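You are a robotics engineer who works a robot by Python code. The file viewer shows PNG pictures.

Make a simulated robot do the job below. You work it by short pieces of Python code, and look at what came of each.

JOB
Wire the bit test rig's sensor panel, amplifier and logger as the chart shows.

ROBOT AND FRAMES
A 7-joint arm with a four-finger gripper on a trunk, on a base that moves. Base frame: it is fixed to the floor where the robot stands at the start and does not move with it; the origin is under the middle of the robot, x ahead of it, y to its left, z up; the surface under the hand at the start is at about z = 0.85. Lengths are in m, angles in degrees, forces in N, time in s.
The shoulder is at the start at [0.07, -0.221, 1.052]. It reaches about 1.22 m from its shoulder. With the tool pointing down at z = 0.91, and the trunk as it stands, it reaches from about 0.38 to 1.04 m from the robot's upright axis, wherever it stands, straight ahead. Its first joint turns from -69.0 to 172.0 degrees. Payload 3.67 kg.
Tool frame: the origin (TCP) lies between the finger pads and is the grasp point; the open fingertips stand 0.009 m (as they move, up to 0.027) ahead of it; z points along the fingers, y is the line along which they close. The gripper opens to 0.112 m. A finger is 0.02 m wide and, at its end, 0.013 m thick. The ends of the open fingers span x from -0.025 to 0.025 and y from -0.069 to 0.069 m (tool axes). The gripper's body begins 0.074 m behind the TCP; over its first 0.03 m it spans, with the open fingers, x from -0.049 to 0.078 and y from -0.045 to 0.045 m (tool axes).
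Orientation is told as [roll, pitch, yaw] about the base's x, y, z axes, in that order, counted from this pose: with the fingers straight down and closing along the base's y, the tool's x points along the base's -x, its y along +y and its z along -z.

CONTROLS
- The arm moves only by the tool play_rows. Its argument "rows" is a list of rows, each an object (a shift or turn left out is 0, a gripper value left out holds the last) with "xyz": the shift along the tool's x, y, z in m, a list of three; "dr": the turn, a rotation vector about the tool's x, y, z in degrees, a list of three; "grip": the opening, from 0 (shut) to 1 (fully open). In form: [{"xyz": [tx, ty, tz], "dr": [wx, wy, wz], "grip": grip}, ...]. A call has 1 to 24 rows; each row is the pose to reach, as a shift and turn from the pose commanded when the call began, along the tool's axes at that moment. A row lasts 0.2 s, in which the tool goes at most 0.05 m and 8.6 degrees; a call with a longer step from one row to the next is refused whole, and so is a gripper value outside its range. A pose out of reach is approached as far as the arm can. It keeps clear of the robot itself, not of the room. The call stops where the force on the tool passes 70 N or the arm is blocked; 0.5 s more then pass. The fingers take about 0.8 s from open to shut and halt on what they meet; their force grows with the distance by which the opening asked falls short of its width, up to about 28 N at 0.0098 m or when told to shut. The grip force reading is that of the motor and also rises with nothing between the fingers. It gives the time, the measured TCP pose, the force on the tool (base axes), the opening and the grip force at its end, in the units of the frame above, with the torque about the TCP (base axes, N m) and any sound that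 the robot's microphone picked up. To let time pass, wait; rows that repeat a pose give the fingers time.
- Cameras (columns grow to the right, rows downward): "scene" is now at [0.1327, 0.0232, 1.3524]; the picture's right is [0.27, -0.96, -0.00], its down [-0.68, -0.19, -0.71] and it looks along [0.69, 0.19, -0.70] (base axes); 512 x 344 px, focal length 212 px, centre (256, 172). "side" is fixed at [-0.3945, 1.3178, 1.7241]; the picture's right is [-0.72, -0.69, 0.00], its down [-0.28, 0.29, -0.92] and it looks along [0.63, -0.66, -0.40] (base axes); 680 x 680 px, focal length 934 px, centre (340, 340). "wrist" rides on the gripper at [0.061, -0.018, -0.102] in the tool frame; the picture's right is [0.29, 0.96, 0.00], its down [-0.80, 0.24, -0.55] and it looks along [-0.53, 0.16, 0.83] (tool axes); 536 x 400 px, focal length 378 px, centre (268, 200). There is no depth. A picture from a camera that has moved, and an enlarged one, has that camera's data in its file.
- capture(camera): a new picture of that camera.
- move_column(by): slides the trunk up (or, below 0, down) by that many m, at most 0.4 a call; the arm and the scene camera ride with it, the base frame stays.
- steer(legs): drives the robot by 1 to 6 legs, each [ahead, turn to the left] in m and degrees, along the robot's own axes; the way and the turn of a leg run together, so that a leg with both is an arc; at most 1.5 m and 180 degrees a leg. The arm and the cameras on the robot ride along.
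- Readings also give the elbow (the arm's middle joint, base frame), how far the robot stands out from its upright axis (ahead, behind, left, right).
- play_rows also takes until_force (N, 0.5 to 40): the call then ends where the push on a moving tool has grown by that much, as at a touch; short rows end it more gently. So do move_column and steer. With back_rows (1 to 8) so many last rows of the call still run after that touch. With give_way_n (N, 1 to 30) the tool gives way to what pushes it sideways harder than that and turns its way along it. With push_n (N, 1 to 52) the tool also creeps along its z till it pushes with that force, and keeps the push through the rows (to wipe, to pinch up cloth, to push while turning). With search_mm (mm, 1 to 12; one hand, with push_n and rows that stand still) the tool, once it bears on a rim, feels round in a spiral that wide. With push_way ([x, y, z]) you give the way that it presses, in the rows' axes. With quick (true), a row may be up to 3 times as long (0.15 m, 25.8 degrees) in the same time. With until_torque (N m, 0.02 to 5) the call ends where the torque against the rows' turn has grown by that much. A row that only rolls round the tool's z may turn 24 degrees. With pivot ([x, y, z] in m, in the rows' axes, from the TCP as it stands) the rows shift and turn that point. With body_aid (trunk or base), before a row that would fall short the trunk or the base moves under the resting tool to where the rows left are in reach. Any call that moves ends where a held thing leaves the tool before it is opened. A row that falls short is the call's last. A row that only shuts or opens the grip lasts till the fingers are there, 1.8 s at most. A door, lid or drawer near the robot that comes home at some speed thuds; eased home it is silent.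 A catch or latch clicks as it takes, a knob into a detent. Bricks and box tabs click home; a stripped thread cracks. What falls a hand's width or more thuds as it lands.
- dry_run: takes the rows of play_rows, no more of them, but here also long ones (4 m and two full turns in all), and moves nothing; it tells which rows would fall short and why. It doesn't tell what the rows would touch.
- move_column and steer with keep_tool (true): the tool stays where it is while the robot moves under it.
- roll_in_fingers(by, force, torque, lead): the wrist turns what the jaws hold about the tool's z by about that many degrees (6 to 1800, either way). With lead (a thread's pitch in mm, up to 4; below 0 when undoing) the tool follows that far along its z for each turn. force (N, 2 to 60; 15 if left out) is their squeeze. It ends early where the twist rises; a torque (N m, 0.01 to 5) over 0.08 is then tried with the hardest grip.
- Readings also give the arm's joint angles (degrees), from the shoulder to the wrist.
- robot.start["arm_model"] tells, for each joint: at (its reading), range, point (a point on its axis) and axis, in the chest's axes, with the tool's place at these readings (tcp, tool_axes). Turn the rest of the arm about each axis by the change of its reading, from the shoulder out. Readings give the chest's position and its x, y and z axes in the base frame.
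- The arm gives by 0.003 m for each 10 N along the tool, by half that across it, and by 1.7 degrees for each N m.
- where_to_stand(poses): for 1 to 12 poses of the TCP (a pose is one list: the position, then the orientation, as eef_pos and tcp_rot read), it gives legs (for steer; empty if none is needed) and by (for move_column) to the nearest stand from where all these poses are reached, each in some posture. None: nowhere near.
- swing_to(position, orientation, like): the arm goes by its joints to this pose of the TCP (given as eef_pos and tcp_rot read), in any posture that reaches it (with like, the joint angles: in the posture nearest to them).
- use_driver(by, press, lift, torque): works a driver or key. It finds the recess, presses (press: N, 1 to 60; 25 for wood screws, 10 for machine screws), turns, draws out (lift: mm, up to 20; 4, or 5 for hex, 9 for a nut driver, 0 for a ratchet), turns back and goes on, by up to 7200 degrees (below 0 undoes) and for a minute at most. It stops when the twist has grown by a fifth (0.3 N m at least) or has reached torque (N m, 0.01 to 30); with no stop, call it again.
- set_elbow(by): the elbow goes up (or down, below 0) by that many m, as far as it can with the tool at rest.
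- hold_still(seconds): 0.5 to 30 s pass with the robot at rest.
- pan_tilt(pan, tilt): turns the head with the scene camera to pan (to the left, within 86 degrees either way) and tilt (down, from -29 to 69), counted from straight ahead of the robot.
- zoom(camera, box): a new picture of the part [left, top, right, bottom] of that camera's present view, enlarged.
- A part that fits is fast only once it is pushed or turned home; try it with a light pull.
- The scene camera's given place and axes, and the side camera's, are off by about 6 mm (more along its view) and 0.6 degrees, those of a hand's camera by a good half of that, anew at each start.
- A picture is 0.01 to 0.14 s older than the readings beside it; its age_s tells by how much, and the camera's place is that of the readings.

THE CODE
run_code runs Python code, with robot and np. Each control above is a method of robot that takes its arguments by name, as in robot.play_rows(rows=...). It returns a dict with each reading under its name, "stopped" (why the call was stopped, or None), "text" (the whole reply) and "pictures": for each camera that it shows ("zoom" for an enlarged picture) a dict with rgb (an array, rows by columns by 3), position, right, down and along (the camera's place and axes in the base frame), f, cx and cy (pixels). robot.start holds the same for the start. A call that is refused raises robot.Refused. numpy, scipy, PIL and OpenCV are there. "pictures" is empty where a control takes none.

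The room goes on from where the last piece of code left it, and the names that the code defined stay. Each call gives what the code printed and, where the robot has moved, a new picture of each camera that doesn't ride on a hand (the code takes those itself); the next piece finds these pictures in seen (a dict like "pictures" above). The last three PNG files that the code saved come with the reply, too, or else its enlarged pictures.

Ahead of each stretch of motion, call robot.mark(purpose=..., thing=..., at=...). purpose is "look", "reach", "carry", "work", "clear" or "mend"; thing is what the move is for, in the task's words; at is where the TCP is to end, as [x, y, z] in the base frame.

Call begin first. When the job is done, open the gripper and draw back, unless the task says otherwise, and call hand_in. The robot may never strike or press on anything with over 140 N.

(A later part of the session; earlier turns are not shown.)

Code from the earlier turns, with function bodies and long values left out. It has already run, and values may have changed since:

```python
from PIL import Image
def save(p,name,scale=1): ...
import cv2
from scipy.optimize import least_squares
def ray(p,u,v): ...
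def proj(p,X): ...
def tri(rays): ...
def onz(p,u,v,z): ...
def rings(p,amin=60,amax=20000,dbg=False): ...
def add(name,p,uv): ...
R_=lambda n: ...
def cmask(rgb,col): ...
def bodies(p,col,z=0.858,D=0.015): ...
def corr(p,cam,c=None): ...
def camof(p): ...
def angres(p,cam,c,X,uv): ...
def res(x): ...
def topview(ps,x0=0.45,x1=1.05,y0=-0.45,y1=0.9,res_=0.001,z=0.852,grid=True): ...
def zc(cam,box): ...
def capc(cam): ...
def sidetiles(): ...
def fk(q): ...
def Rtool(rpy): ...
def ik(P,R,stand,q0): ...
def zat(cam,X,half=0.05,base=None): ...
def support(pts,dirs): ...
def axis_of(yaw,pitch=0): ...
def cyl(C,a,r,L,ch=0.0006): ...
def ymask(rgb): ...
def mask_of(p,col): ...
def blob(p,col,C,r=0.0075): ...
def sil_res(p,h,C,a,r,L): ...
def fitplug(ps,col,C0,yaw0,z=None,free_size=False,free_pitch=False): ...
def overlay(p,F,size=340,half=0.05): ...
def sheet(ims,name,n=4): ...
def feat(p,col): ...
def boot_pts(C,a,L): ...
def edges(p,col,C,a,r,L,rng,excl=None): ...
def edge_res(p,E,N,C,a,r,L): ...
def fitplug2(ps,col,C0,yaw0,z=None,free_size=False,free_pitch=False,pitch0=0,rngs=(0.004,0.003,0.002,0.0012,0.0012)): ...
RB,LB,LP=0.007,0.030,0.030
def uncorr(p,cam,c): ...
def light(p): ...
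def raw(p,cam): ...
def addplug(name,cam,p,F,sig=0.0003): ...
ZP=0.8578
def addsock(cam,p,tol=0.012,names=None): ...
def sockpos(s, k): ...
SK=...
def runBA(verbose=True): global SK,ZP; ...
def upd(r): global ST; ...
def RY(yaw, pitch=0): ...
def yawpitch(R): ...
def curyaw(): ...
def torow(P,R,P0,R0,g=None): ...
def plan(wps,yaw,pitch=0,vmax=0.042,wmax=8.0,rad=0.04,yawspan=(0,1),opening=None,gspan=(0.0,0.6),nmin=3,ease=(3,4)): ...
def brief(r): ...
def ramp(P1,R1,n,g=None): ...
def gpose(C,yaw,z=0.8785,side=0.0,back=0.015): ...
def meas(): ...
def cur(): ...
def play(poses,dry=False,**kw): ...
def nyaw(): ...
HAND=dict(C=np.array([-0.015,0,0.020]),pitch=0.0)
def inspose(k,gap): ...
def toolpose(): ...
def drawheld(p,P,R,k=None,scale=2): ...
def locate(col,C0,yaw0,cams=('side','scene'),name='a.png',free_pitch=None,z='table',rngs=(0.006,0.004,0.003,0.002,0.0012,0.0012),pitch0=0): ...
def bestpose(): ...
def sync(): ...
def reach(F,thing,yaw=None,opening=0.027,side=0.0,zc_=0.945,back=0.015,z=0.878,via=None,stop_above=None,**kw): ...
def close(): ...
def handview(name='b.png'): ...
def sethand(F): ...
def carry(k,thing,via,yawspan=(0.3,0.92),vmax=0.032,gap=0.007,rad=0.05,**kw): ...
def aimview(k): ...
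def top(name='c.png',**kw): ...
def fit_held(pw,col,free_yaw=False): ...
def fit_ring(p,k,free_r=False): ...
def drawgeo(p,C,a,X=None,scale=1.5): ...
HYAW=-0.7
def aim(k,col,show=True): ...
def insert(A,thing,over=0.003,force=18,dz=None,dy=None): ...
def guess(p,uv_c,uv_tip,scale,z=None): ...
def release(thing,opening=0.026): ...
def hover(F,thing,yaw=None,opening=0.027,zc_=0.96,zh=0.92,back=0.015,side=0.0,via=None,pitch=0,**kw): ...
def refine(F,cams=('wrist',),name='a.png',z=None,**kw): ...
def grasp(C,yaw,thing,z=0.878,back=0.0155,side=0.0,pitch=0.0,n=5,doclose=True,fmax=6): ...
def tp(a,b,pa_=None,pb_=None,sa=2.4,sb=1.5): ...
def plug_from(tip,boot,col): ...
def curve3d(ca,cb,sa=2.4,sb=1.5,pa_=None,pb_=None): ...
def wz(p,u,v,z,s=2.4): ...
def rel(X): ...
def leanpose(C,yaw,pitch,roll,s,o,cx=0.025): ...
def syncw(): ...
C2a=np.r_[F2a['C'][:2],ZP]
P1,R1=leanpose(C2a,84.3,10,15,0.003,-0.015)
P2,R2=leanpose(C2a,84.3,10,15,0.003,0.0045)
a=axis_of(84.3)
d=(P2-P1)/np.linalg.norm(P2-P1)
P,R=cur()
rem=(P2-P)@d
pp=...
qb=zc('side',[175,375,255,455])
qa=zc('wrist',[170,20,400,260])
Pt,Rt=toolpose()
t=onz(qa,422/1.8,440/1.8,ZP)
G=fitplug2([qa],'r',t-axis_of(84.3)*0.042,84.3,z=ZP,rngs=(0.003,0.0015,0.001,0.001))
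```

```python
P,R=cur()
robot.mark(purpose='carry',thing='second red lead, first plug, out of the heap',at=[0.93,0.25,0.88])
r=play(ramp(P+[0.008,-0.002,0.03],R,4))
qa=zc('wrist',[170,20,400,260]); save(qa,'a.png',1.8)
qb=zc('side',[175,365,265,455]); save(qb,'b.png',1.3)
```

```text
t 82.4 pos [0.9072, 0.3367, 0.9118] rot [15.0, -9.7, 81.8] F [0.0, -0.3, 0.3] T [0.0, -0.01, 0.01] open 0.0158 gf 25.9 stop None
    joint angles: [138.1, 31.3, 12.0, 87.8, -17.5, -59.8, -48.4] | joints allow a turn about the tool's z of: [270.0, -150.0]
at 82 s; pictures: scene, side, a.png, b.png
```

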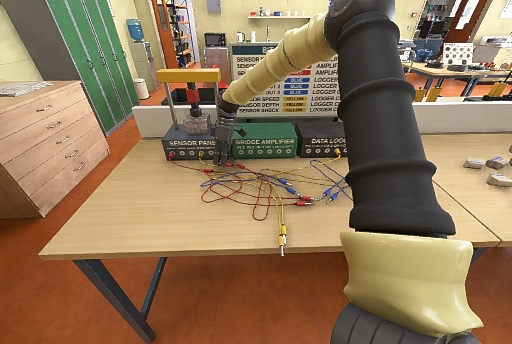

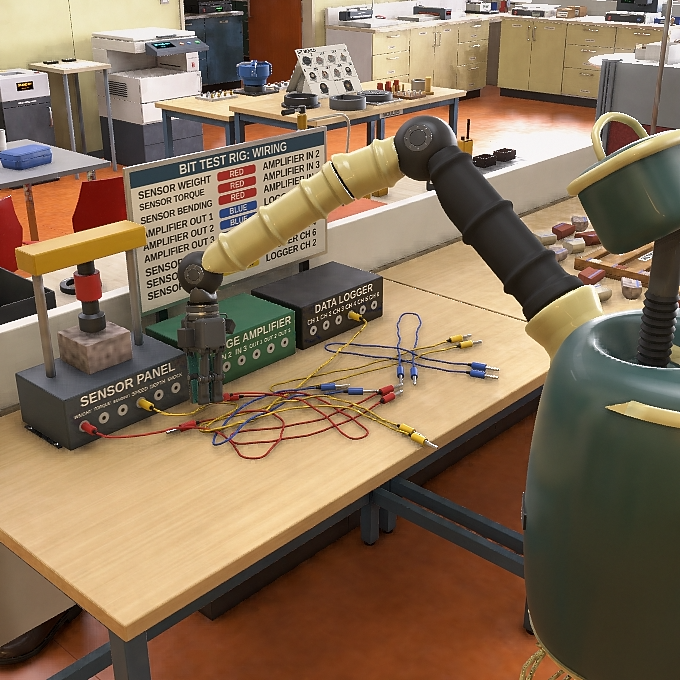

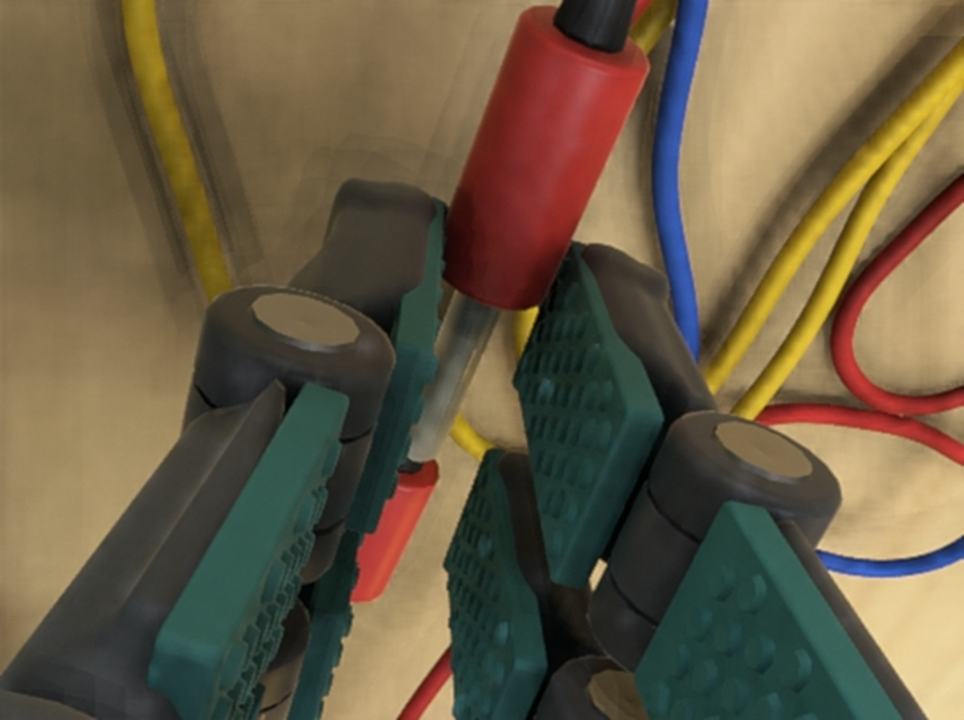

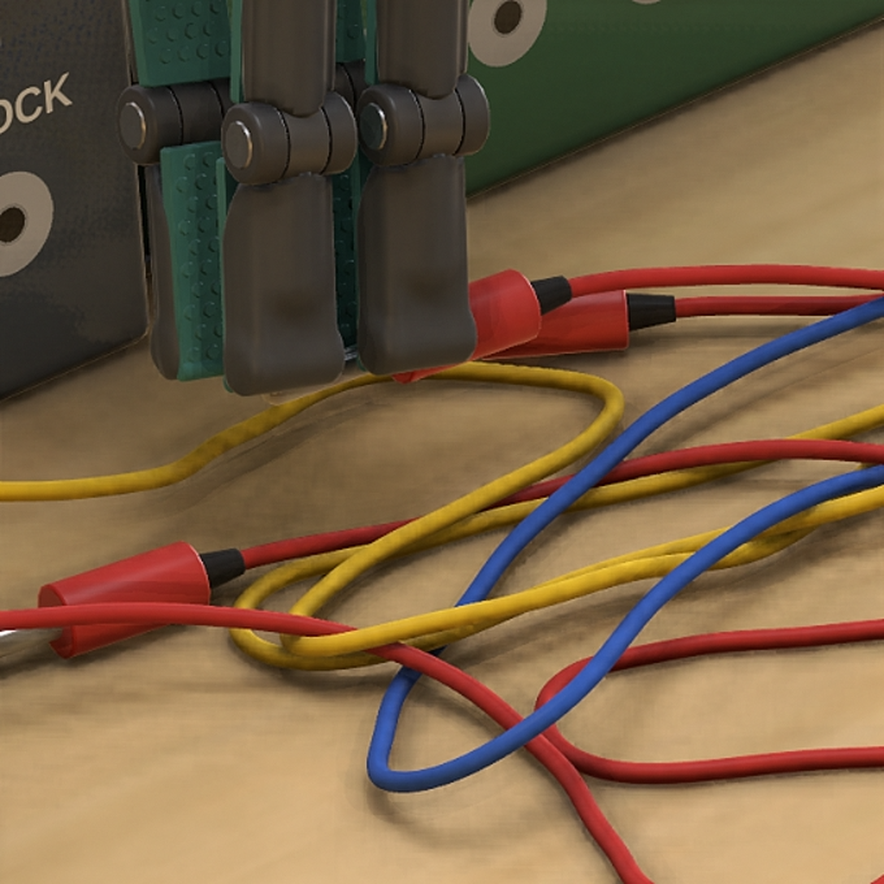

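```python
pc=zc('scene',[195,140,300,210]); save(pc,'a.png',2.5)
save(capc('wrist'),'b.png',1.6); top()
```

```text
at 82 s; pictures: a.png, b.png, c.png
```

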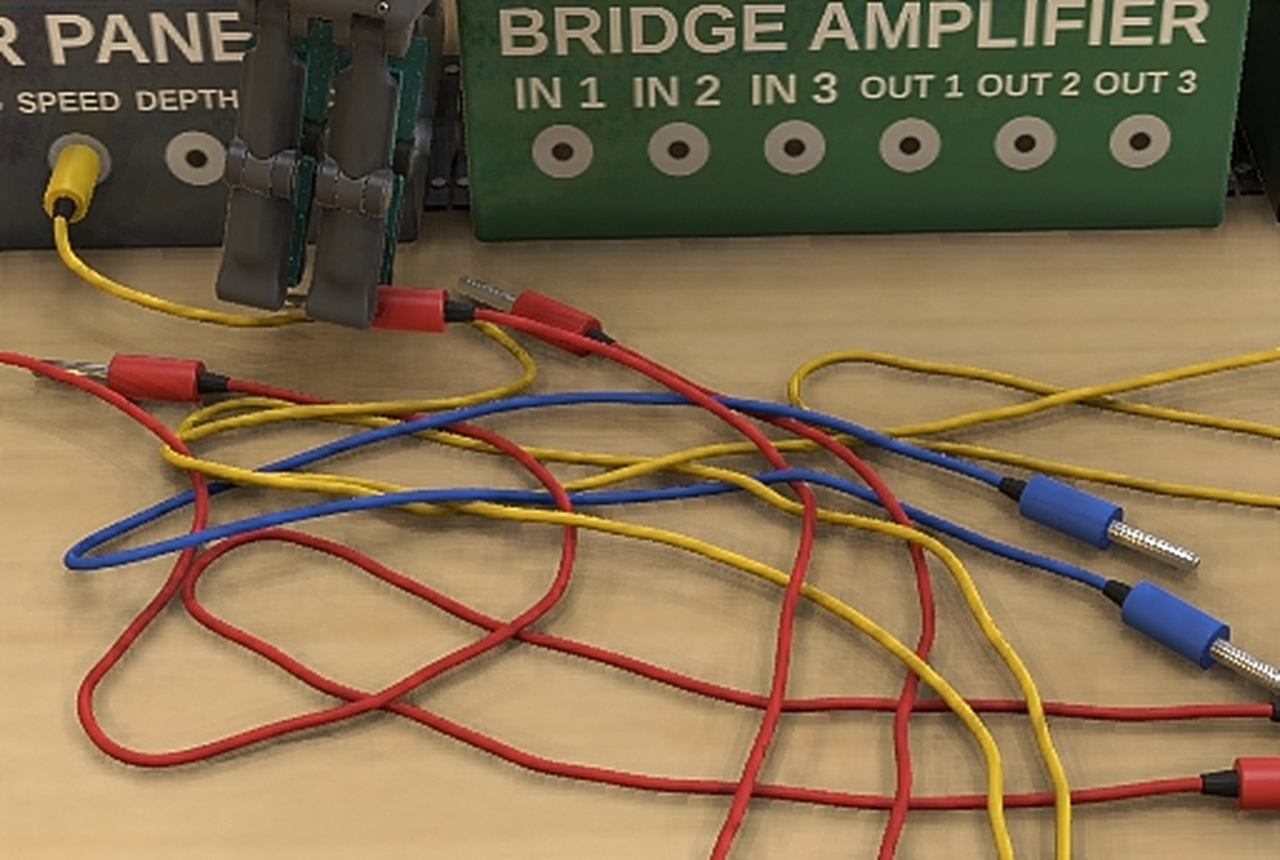

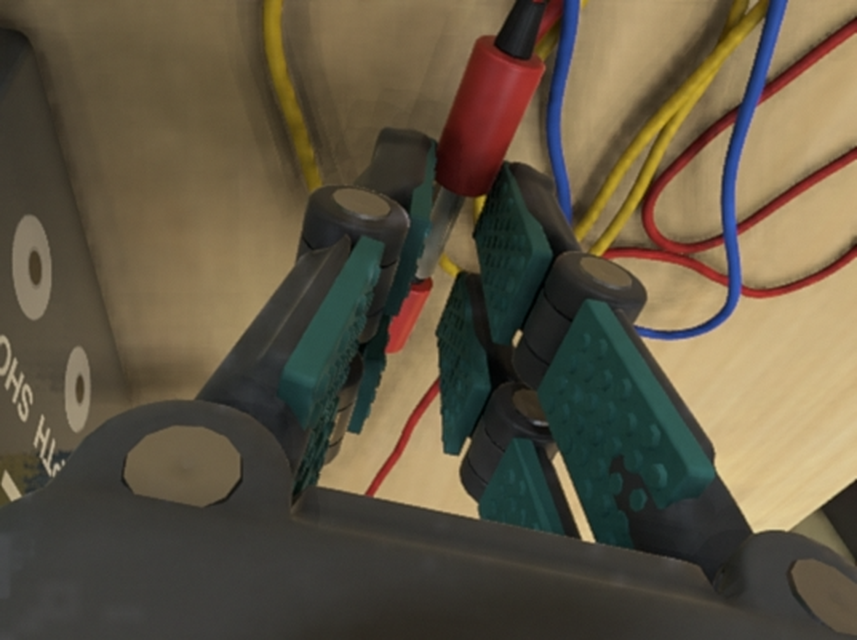

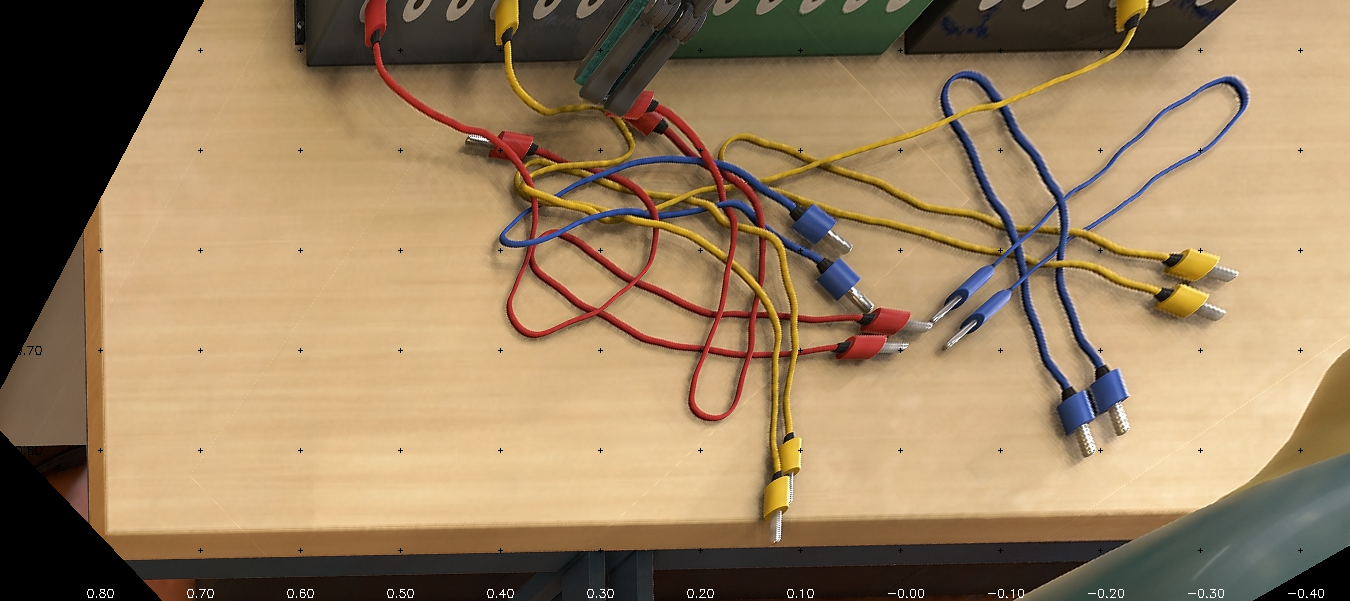

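```python
kw=dict(x0=0.85,x1=0.98,y0=0.18,y1=0.45,res_=0.00025,z=0.853)
A_=topview([zc('scene',[200,150,285,207])],**kw); B_=topview([zc('side',[165,365,278,478])],**kw); C_=topview([capc('wrist')],**kw)
Image.fromarray(np.vstack([A_,B_])).save('a.png'); Image.fromarray(C_).save('b.png')
# plug in hand, from wrist and side
Pt,Rt=toolpose(); C0=Pt+Rt@np.array([0.032,0.0012,0.022]); qa=zc('wrist',[170,0,400,240])
G=fitplug2([qa],'r',C0,84.3,z=None,free_pitch=True,rngs=(0.003,0.002,0.001,0.001)); G.pop('H'); print(G)
print('in tool',Rt.T@(G['C']-Pt),'axis',Rt.T@axis_of(G['yaw'],G['pitch']))
sheet([overlay(qa,G,400,0.04),overlay(zat('side',G['C']),G,400,0.04),overlay(zat('scene',G['C']),G,400,0.04)],'c.png',3)
```

```text
{'C': array([0.8941, 0.3084, 0.8872]), 'yaw': np.float64(86.359195507586), 'pitch': np.float64(-5.31684415977078), 'r': 0.007, 'L': 0.03, 'rms': np.float64(0.1018661175753344), 'n': [78], 'col': 'r'}
in tool [0.0331 0.0011 0.0205] axis [-0.9631  0.0078  0.2691]
at 82 s; pictures: a.png, b.png, c.png
```

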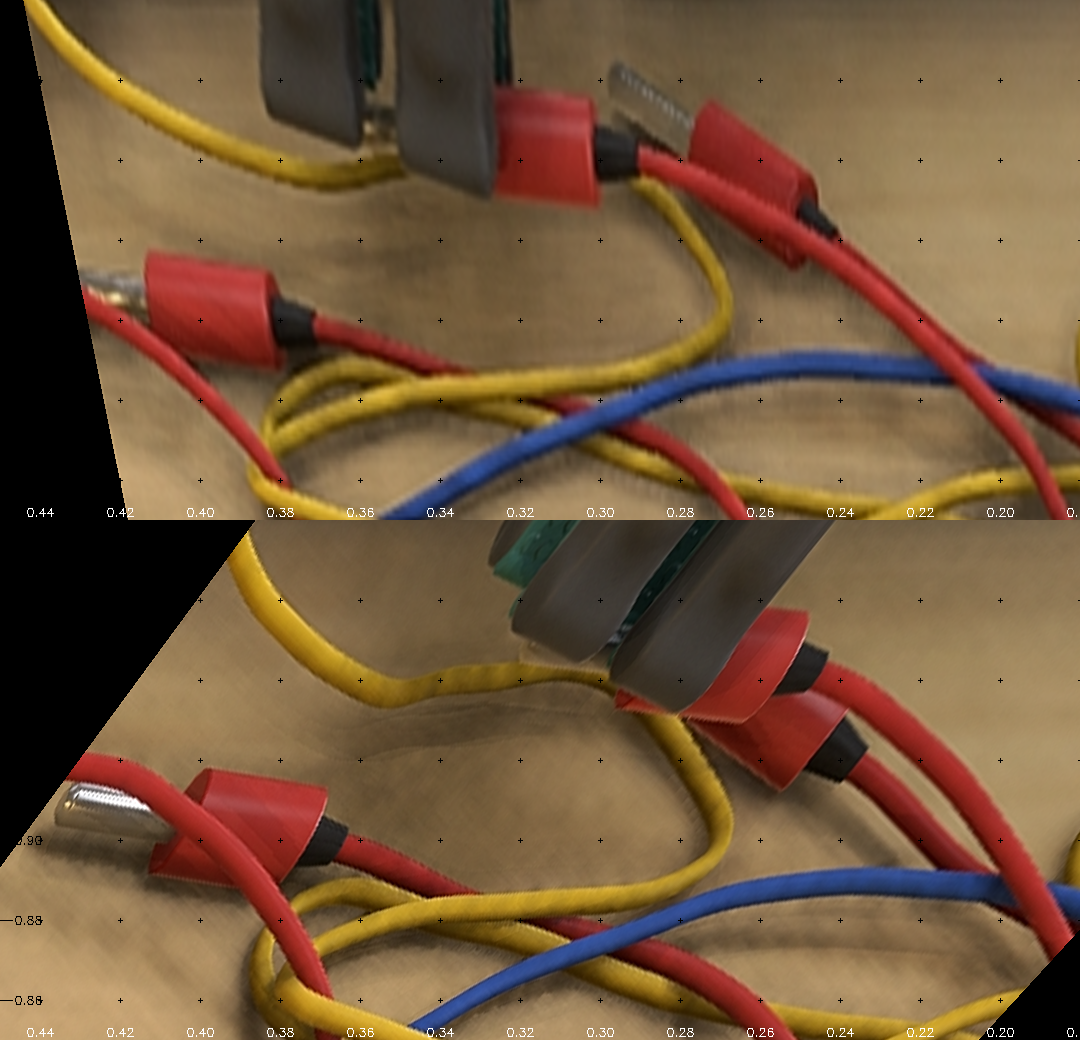

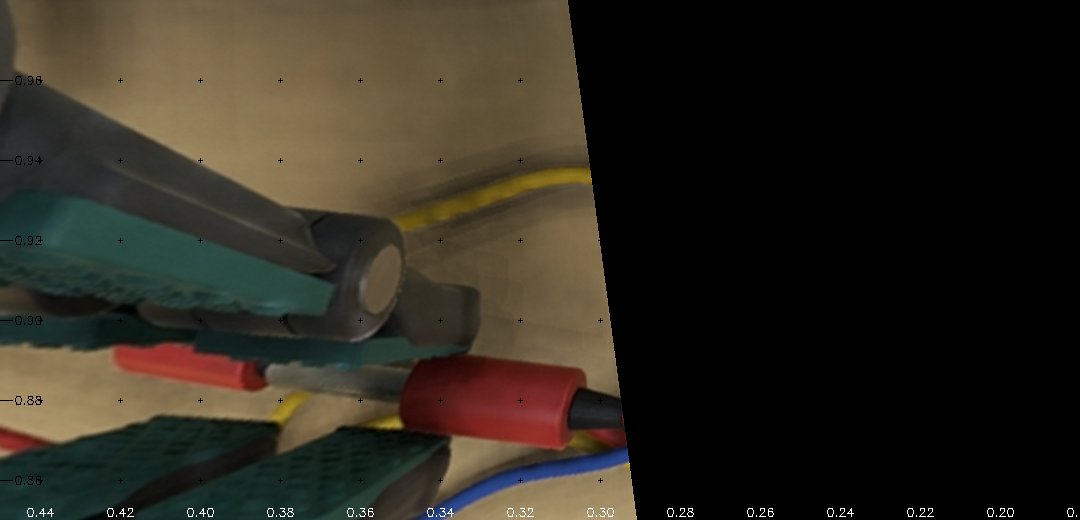

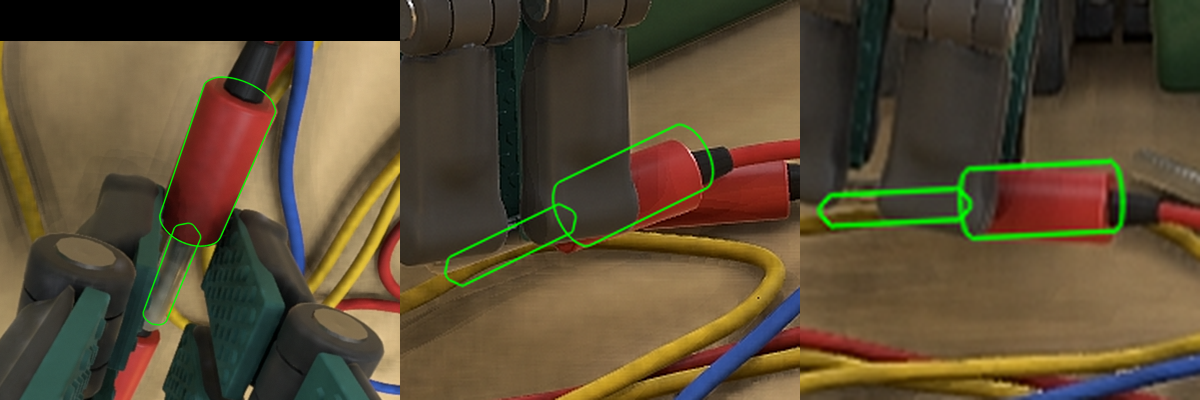

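```python
sync(); P,R=cur(); hc=np.array([0.0325,0,0.0228]); print('plug now',P+R@hc)
Cd=np.array([0.9085,0.323,0.8572]); Rd=RY(83,10); Pd=Cd-Rd@hc
robot.mark(purpose='carry',thing='second red lead, first plug, to a free spot for a proper grip',at=list(Pd))
Pa=Pd+[0,0,0.016]; pp=ramp(Pa,Rd,5)[:-1]+[(Pd+[0,0,0.011],Rd,None),(Pd+[0,0,0.004],Rd,None),(Pd,Rd,None),(Pd,Rd,None)]
r=play(pp)
qa=zc('wrist',[170,0,400,240]); save(qa,'a.png',1.6)
qb=zc('side',[175,365,265,455]); save(qb,'b.png',1.2)
```

```text
plug now [0.896  0.3094 0.8847]
t 84.1 pos [0.913, 0.3509, 0.8858] rot [-0.2, -10.1, 82.9] F [-0.5, -1.1, 3.6] T [0.1, 0.08, -0.05] open 0.0158 gf 25.6 stop None
    joint angles: [140.4, 25.4, 7.2, 95.0, -23.7, -41.7, -42.8] | joints allow a turn about the tool's z of: [270.0, -150.0]
at 85 s; pictures: scene, side, a.png, b.png
```

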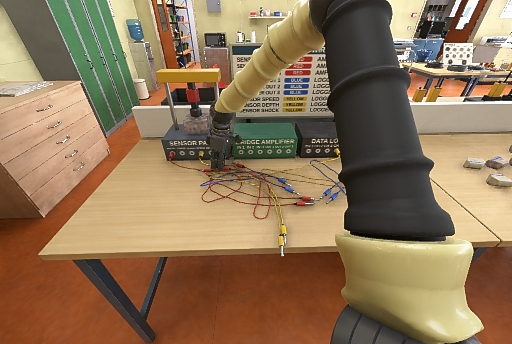

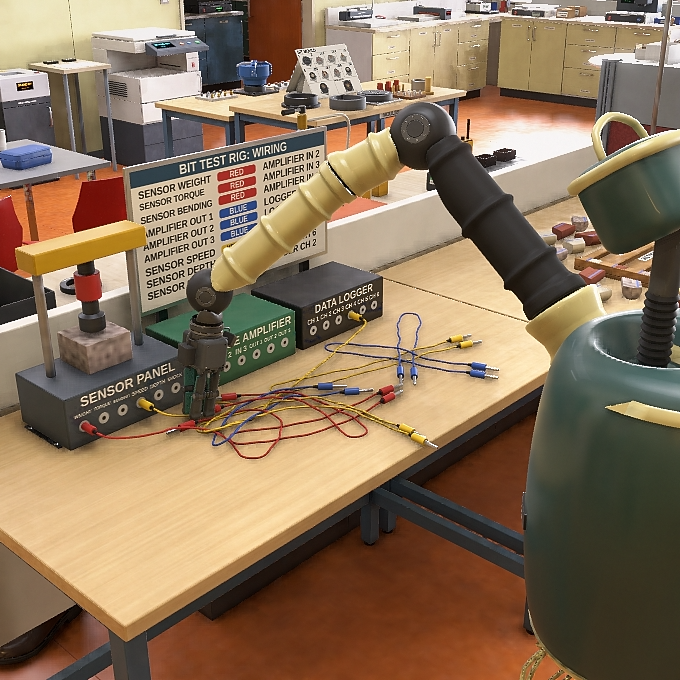

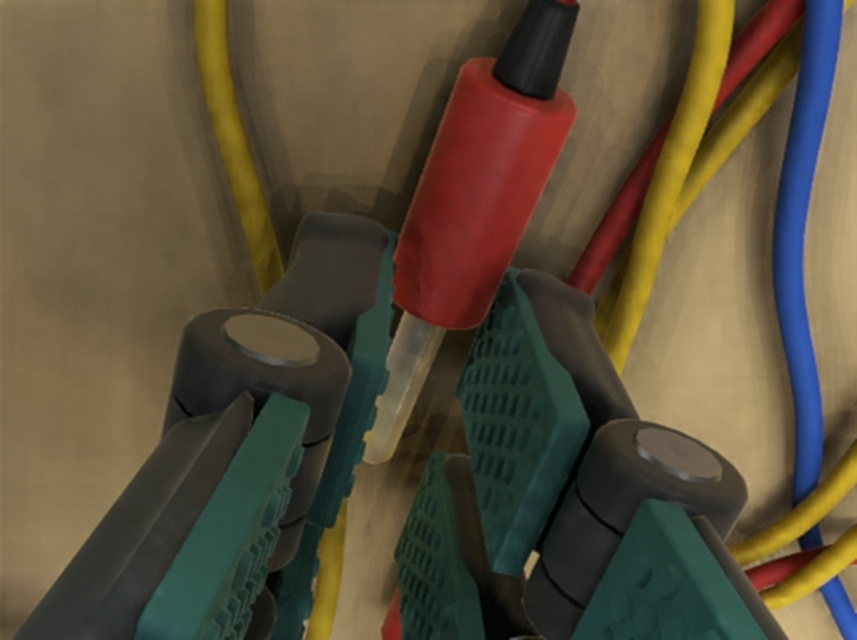

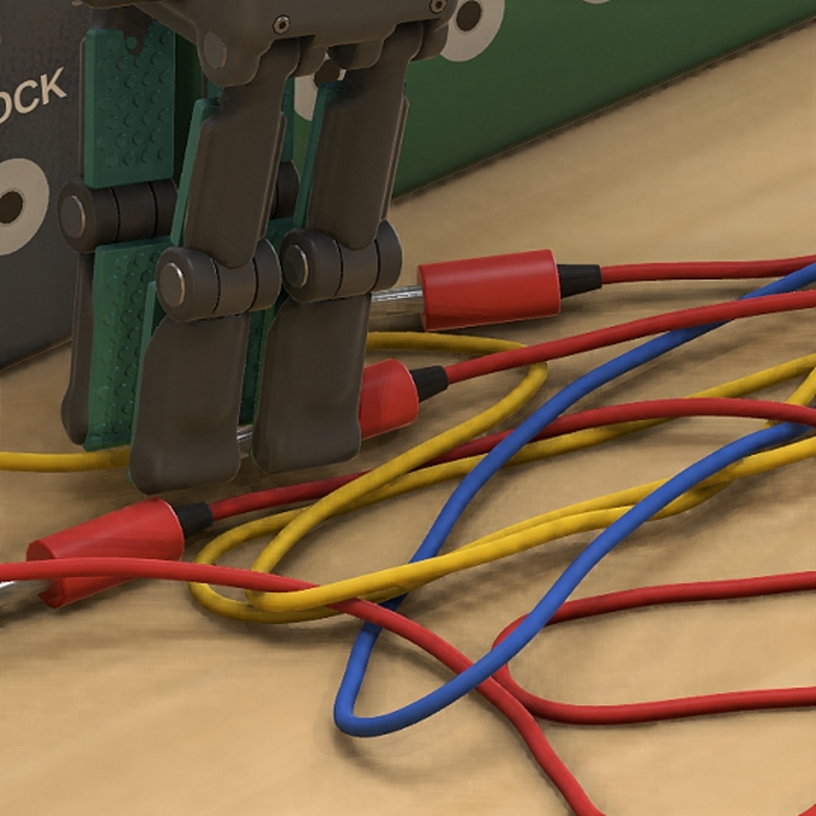

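```python
P,R=cur(); Pg,Rg=Cd-RY(83)@np.array([-0.0145,0,0.0215]),RY(83)
robot.mark(purpose='reach',thing='second red lead, first plug: regrip on the sleeve',at=list(Pg))
pp=[(P,R,0.0205/0.112)]
for t,h in zip((0.12,0.35,0.62,0.85,1,1,1),(0.001,0.002,0.003,0.003,0.002,0,0)):
    Rt_=RY(83,10*(1-t)); c0=P+R@[0.025,0,0.027]; c1=Pg+Rg@[0.025,0,0.027]
    pp.append((c0+(c1-c0)*t+[0,0,h]-Rt_@[0.025,0,0.027],Rt_,None))
r=play(pp); print(Pg,bestpose()[0])
handview('a.png'); qb=zc('side',[175,365,265,455]); save(qb,'b.png',1.2)
```

```text
t 87.5 pos [0.9088, 0.3082, 0.8806] rot [0.0, 0.2, 82.9] F [0.1, 1.3, 2.9] T [0.08, 0.05, -0.02] open 0.0203 gf 0.0 stop None
    joint angles: [140.7, 21.6, 2.9, 95.0, -25.6, -47.5, -41.7] | joints allow a turn about the tool's z of: [270.0, -150.0]
[0.9067 0.3086 0.8787] [0.9071 0.309  0.8812]
at 88 s; pictures: scene, side, a.png, b.png
```

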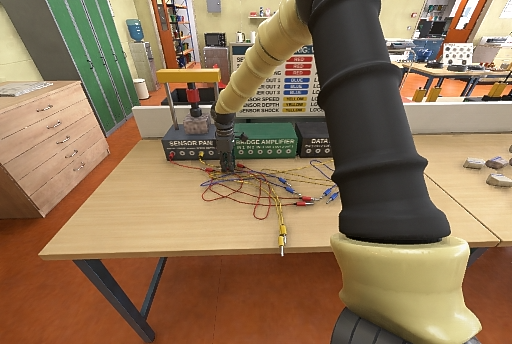

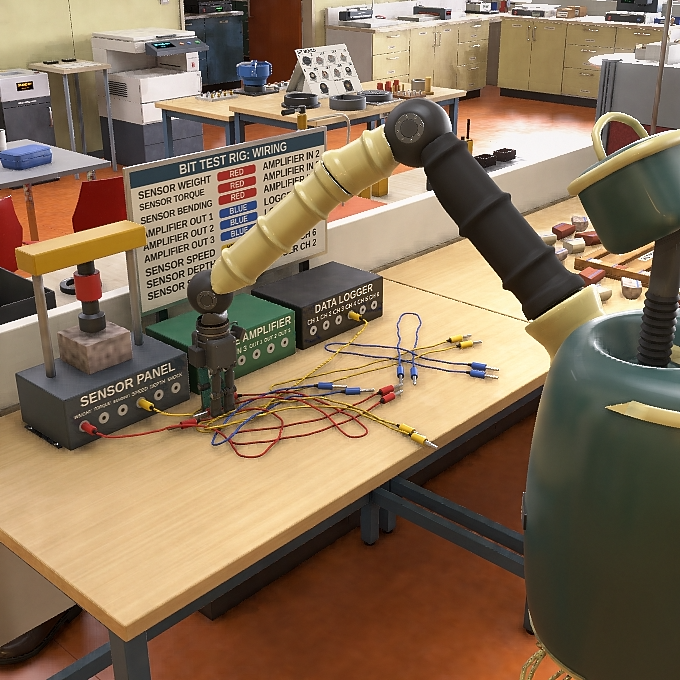

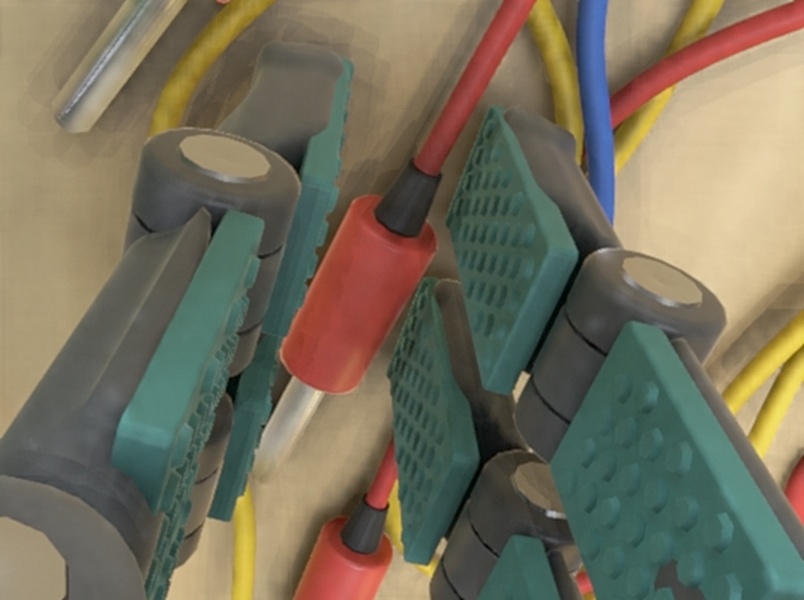

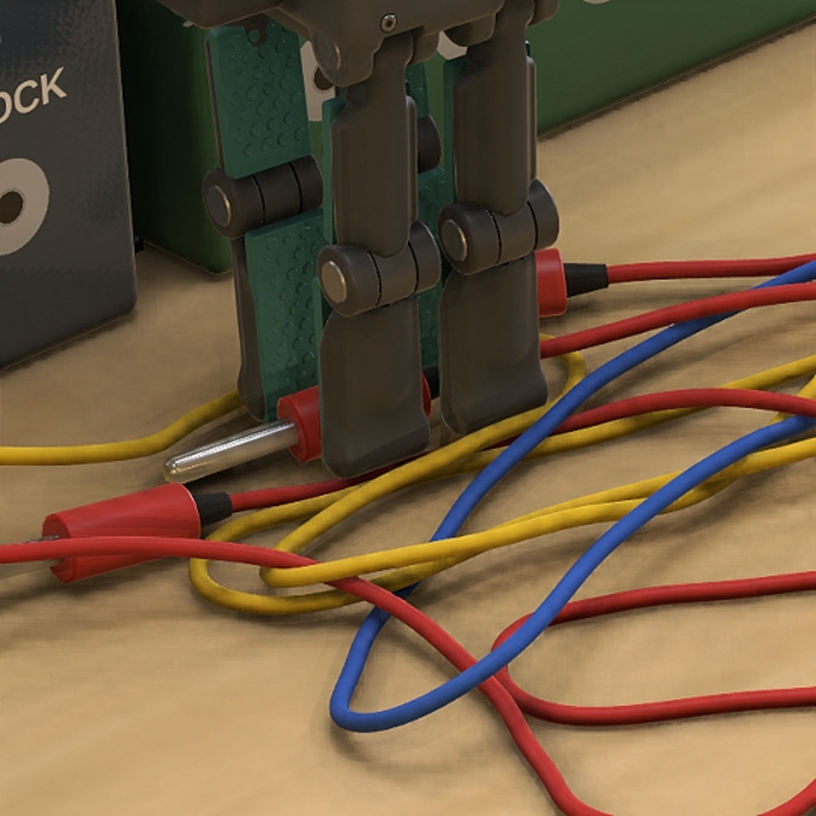

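```python
Pt,Rt=toolpose(); qa=zc('wrist',[170,60,400,300])
t=onz(qa,268/1.5,460/1.5,ZP); b=onz(qa,428/1.5,168/1.5,ZP); G=plug_from(t,b,'r')
G=fitplug2([qa],'r',G['C'],G['yaw'],z=ZP,rngs=(0.002,0.0015,0.001,0.001)); G.pop('H'); c=Rt.T@(G['C']-Pt); print(G['yaw'],c)
P,R=cur(); sh=np.clip(c[0]+0.0155,0,0.006); P1=P+R[:,0]*sh
r=play([(P1,R,None),(P1,R,0.0)])
P,R=bestpose(); HAND['C']=np.array([c[0]-sh+0.001,0,P[2]-ZP]); HAND['pitch']=0.0; print(HAND); handview('a.png')
```

```text
len 0.0624 [0.9042 0.3194 0.8569] yaw 74.4 pitch 0.0
79.08472997721579 [-0.011   0.0014  0.0249]
t 88.5 pos [0.9082, 0.3049, 0.88] rot [-0.1, 0.1, 82.8] F [-1.2, 0.8, 2.7] T [0.08, 0.04, -0.02] open 0.0148 gf 27.9 stop None
    joint angles: [141.1, 21.8, 2.5, 95.6, -25.8, -47.0, -41.7] | joints allow a turn about the tool's z of: [270.0, -150.0]
{'C': array([-0.0145,  0.    ,  0.0229]), 'pitch': 0.0}
at 89 s; pictures: scene, side, a.png
```

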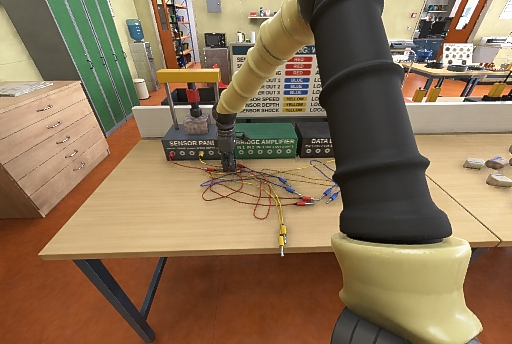

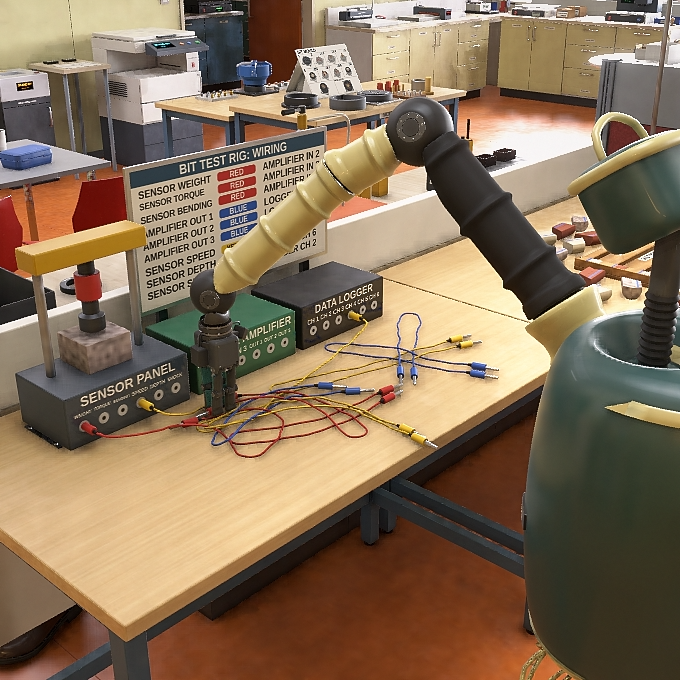

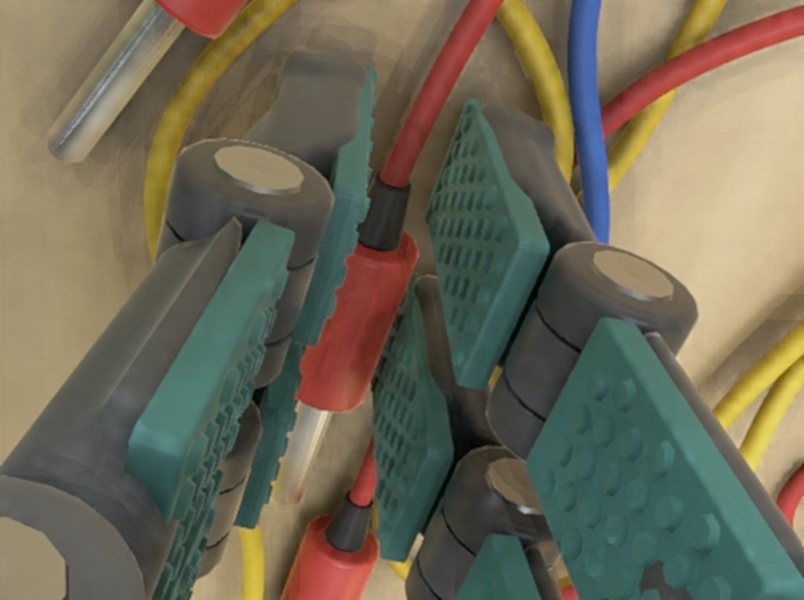

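```python
HAND['C'][0]=-0.0135
sync(); P,R=cur()
r=carry('S3','second red lead, first plug to SENSOR BENDING',[[P[0],P[1]+0.005,0.932],[0.905,0.45,0.932]],yawspan=(0.3,0.9),vmax=0.028,rad=0.035)
A=aim('S3','r'); top()
```

```text
t 92.6 pos [0.9216, 0.4733, 0.9105] rot [0.2, 0.1, 1.3] F [-0.2, -1.1, 0.0] T [-0.02, 0.02, -0.01] open 0.0148 gf 27.8 stop None
    joint angles: [133.3, -1.4, -6.2, 79.3, 7.0, -54.4, 26.2] | joints allow a turn about the tool's z of: [130.0, -240.0]
held [-0.0134  0.0013] 41 0.08 ring [ 0.0022 -0.0001] 41 | dy 0.0004 (model -0.0003) dz 0.0010 gap 0.0084 yaw/pitch [ 1.4 -0.1]
at 94 s; pictures: scene, side, a.png, c.png
```

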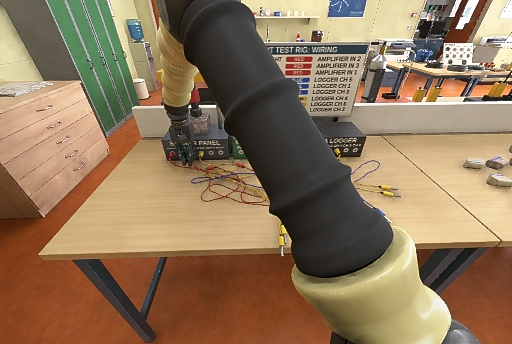

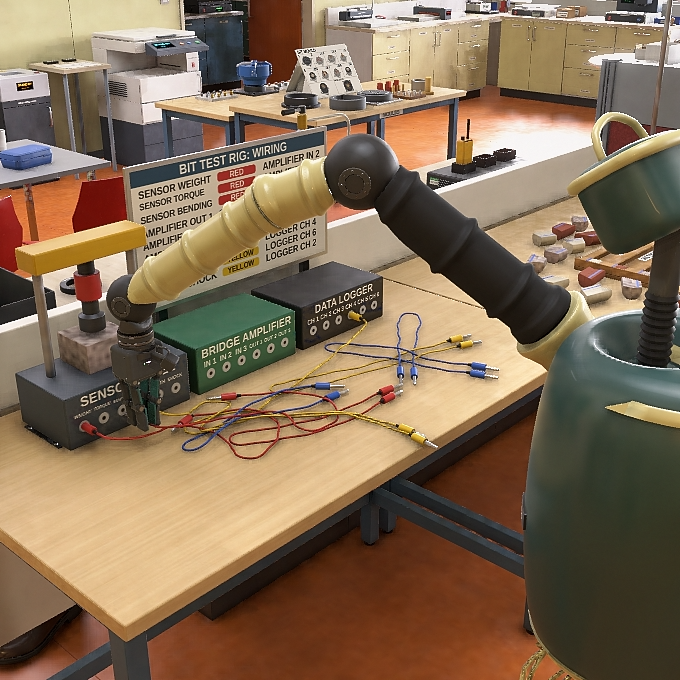

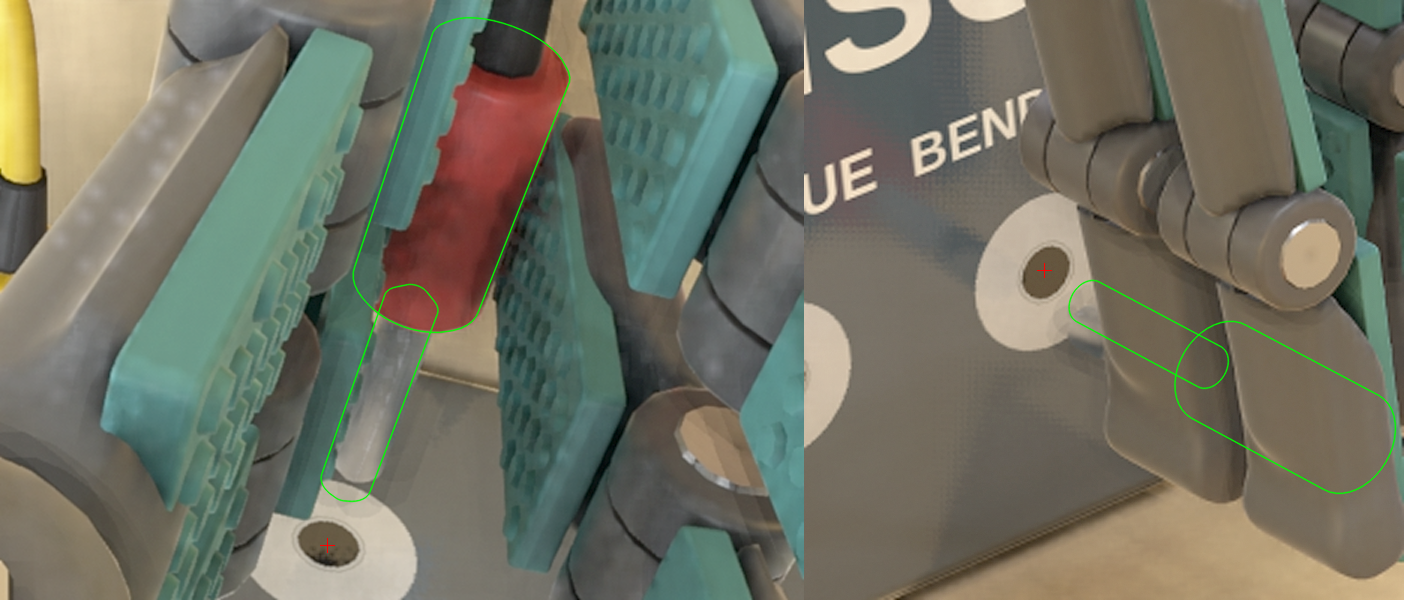

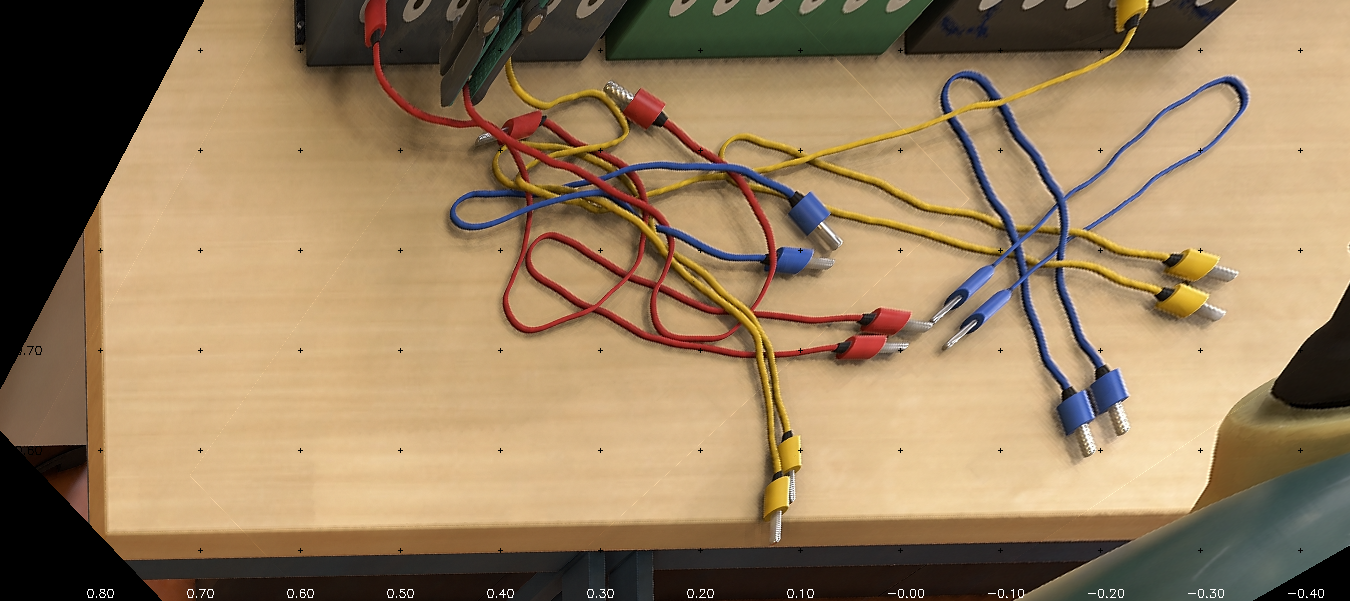

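```python
def stretch(im,lo=1,hi=99):
    a,b=np.percentile(im,[lo,hi]); return np.clip((im.astype(float)-a)/(b-a),0,1)**0.8*255
def pinviews(k):
    global PW,PS
    Pt,Rt=toolpose(); S=sockpos(SK,k)
    PW=zat('wrist',Pt+Rt@HAND['C']+axis_of(1)*0.016,0.032)
    uv=proj(capc('side'),S); PS=zc('side',np.r_[uv-[56,56],uv+[57,57]])
    u,v=proj(PS,S); u0,v0=int(u-40),int(v-45); crop=PS['rgb'][v0:v0+110,u0:u0+110]
    B=cv2.resize(stretch(crop).astype(np.uint8),None,fx=6,fy=6,interpolation=cv2.INTER_CUBIC)
    PS=dict(PS); PS['cx']=(PS['cx']-u0)*6; PS['cy']=(PS['cy']-v0)*6; PS['f']*=6; PS['rgb']=B
    A_=cv2.resize(stretch(PW['rgb']).astype(np.uint8),None,fx=2,fy=2,interpolation=cv2.INTER_CUBIC)
    Image.fromarray(A_).save('a.png'); Image.fromarray(B).save('b.png')
pinviews('S3')
```

```text
at 94 s; pictures: a.png, b.png
```

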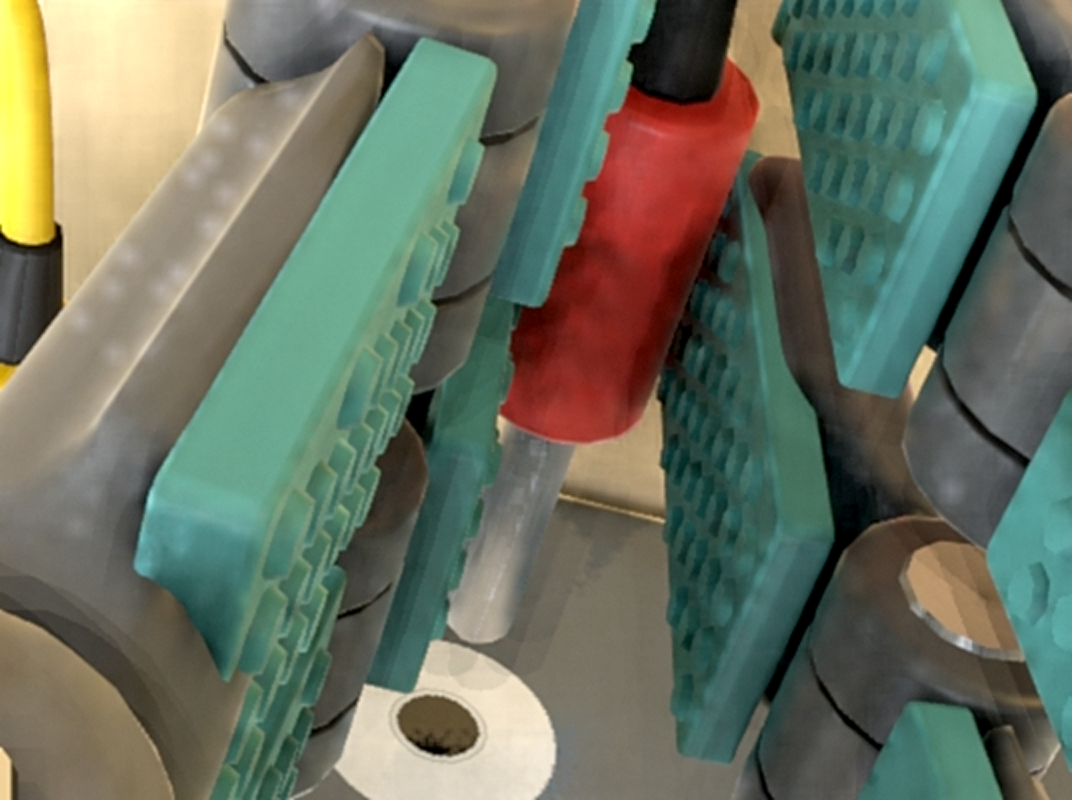

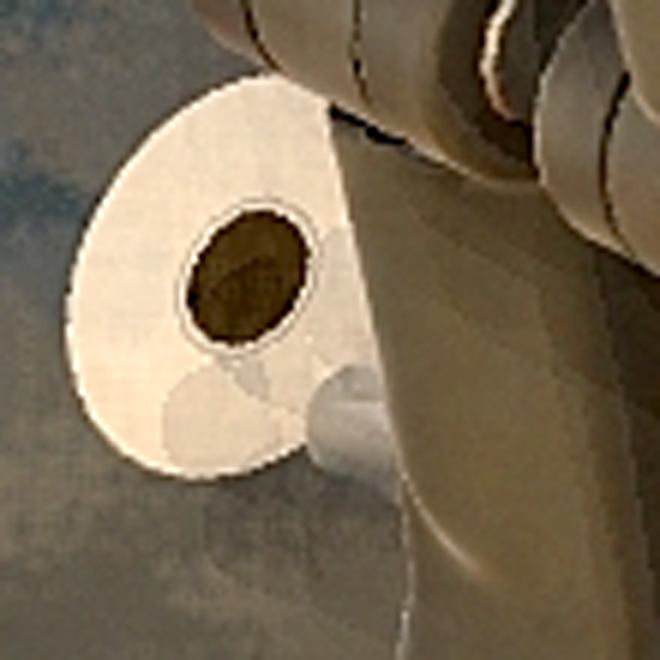

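```python
def tipfix(k,col,tw,ts):
    S=sockpos(SK,k); an=axis_of(nyaw()); e1=np.cross([0,0,1.],an)
    def shifted(p):
        Xh=fit_ring(p,k)[0]; o=p['position']; d=(Xh-o)/np.linalg.norm(Xh-o); v=S-o; sh=v-d*(v@d)
        q=dict(p); q['position']=o+sh; return q,sh
    w,sh=shifted(PW); s,_=shifted(PS)
    T,e=tri([ray(w,tw[0]/2,tw[1]/2),ray(s,*ts)])
    # sleeve centre at its known depth in the tool, pitch to meet the tip
    old=HAND['pitch']
    for it in range(3):
        x,(C,a),n,_=fit_held(PW,col); C=C+sh; d=T-C
        Pt,Rt=toolpose(); HAND['pitch']=np.degrees(np.arcsin(d[2]/np.linalg.norm(d)))-yawpitch(Rt)[1]
    print('tip rel socket',np.round([(T-S)@an,(T-S)@e1,(T-S)[2]],4),'miss %.4f'%(2*e[0]),'centre-tip %.4f'%np.linalg.norm(d),'pitch in hand %.1f'%HAND['pitch'],'held x',x[0])
    return T
T=tipfix('S3','r',(478,611),(360,420))
```

```text
tip rel socket [-0.0104  0.0008 -0.0045] miss 0.0001 centre-tip 0.0429 pitch in hand -5.6 held x -0.013882658530426214
at 94 s; pictures: none, as the robot has not moved
```

```python
def pitchfit(k,col,T):
    S=sockpos(SK,k); Xh=fit_ring(PW,k)[0]; o=PW['position']; d=(Xh-o)/np.linalg.norm(Xh-o); v=S-o; w=dict(PW); w['position']=o+v-d*(v@d)
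    Pt,Rt=toolpose(); x=np.array([yawpitch(Rt)[0]+HYAW,HAND['pitch']])
    geo=lambda x:(T-axis_of(*x)*0.042,axis_of(*x))
    for rng in(0.002,0.001,0.001):
        C,a=geo(x); E,N=edges(w,col,C,a,RB,LB,rng)
        left=proj(w,C-Rt[:,1]*0.005)-proj(w,C); left/=np.linalg.norm(left); kk=N@left<0.25; E,N=E[kk],N[kk]
        x=least_squares(lambda x:edge_res(w,E,N,*geo(x),RB,LB)/0.0002,x,loss='cauchy').x
    Image.fromarray(np.hstack([drawgeo(w,*geo(x),S,1.5)])).save('a.png'); print('yaw,pitch',x); return x
x=pitchfit('S3','r',T)
```

```text
yaw,pitch [ 1.7378 -3.8966]
at 94 s; pictures: a.png
```

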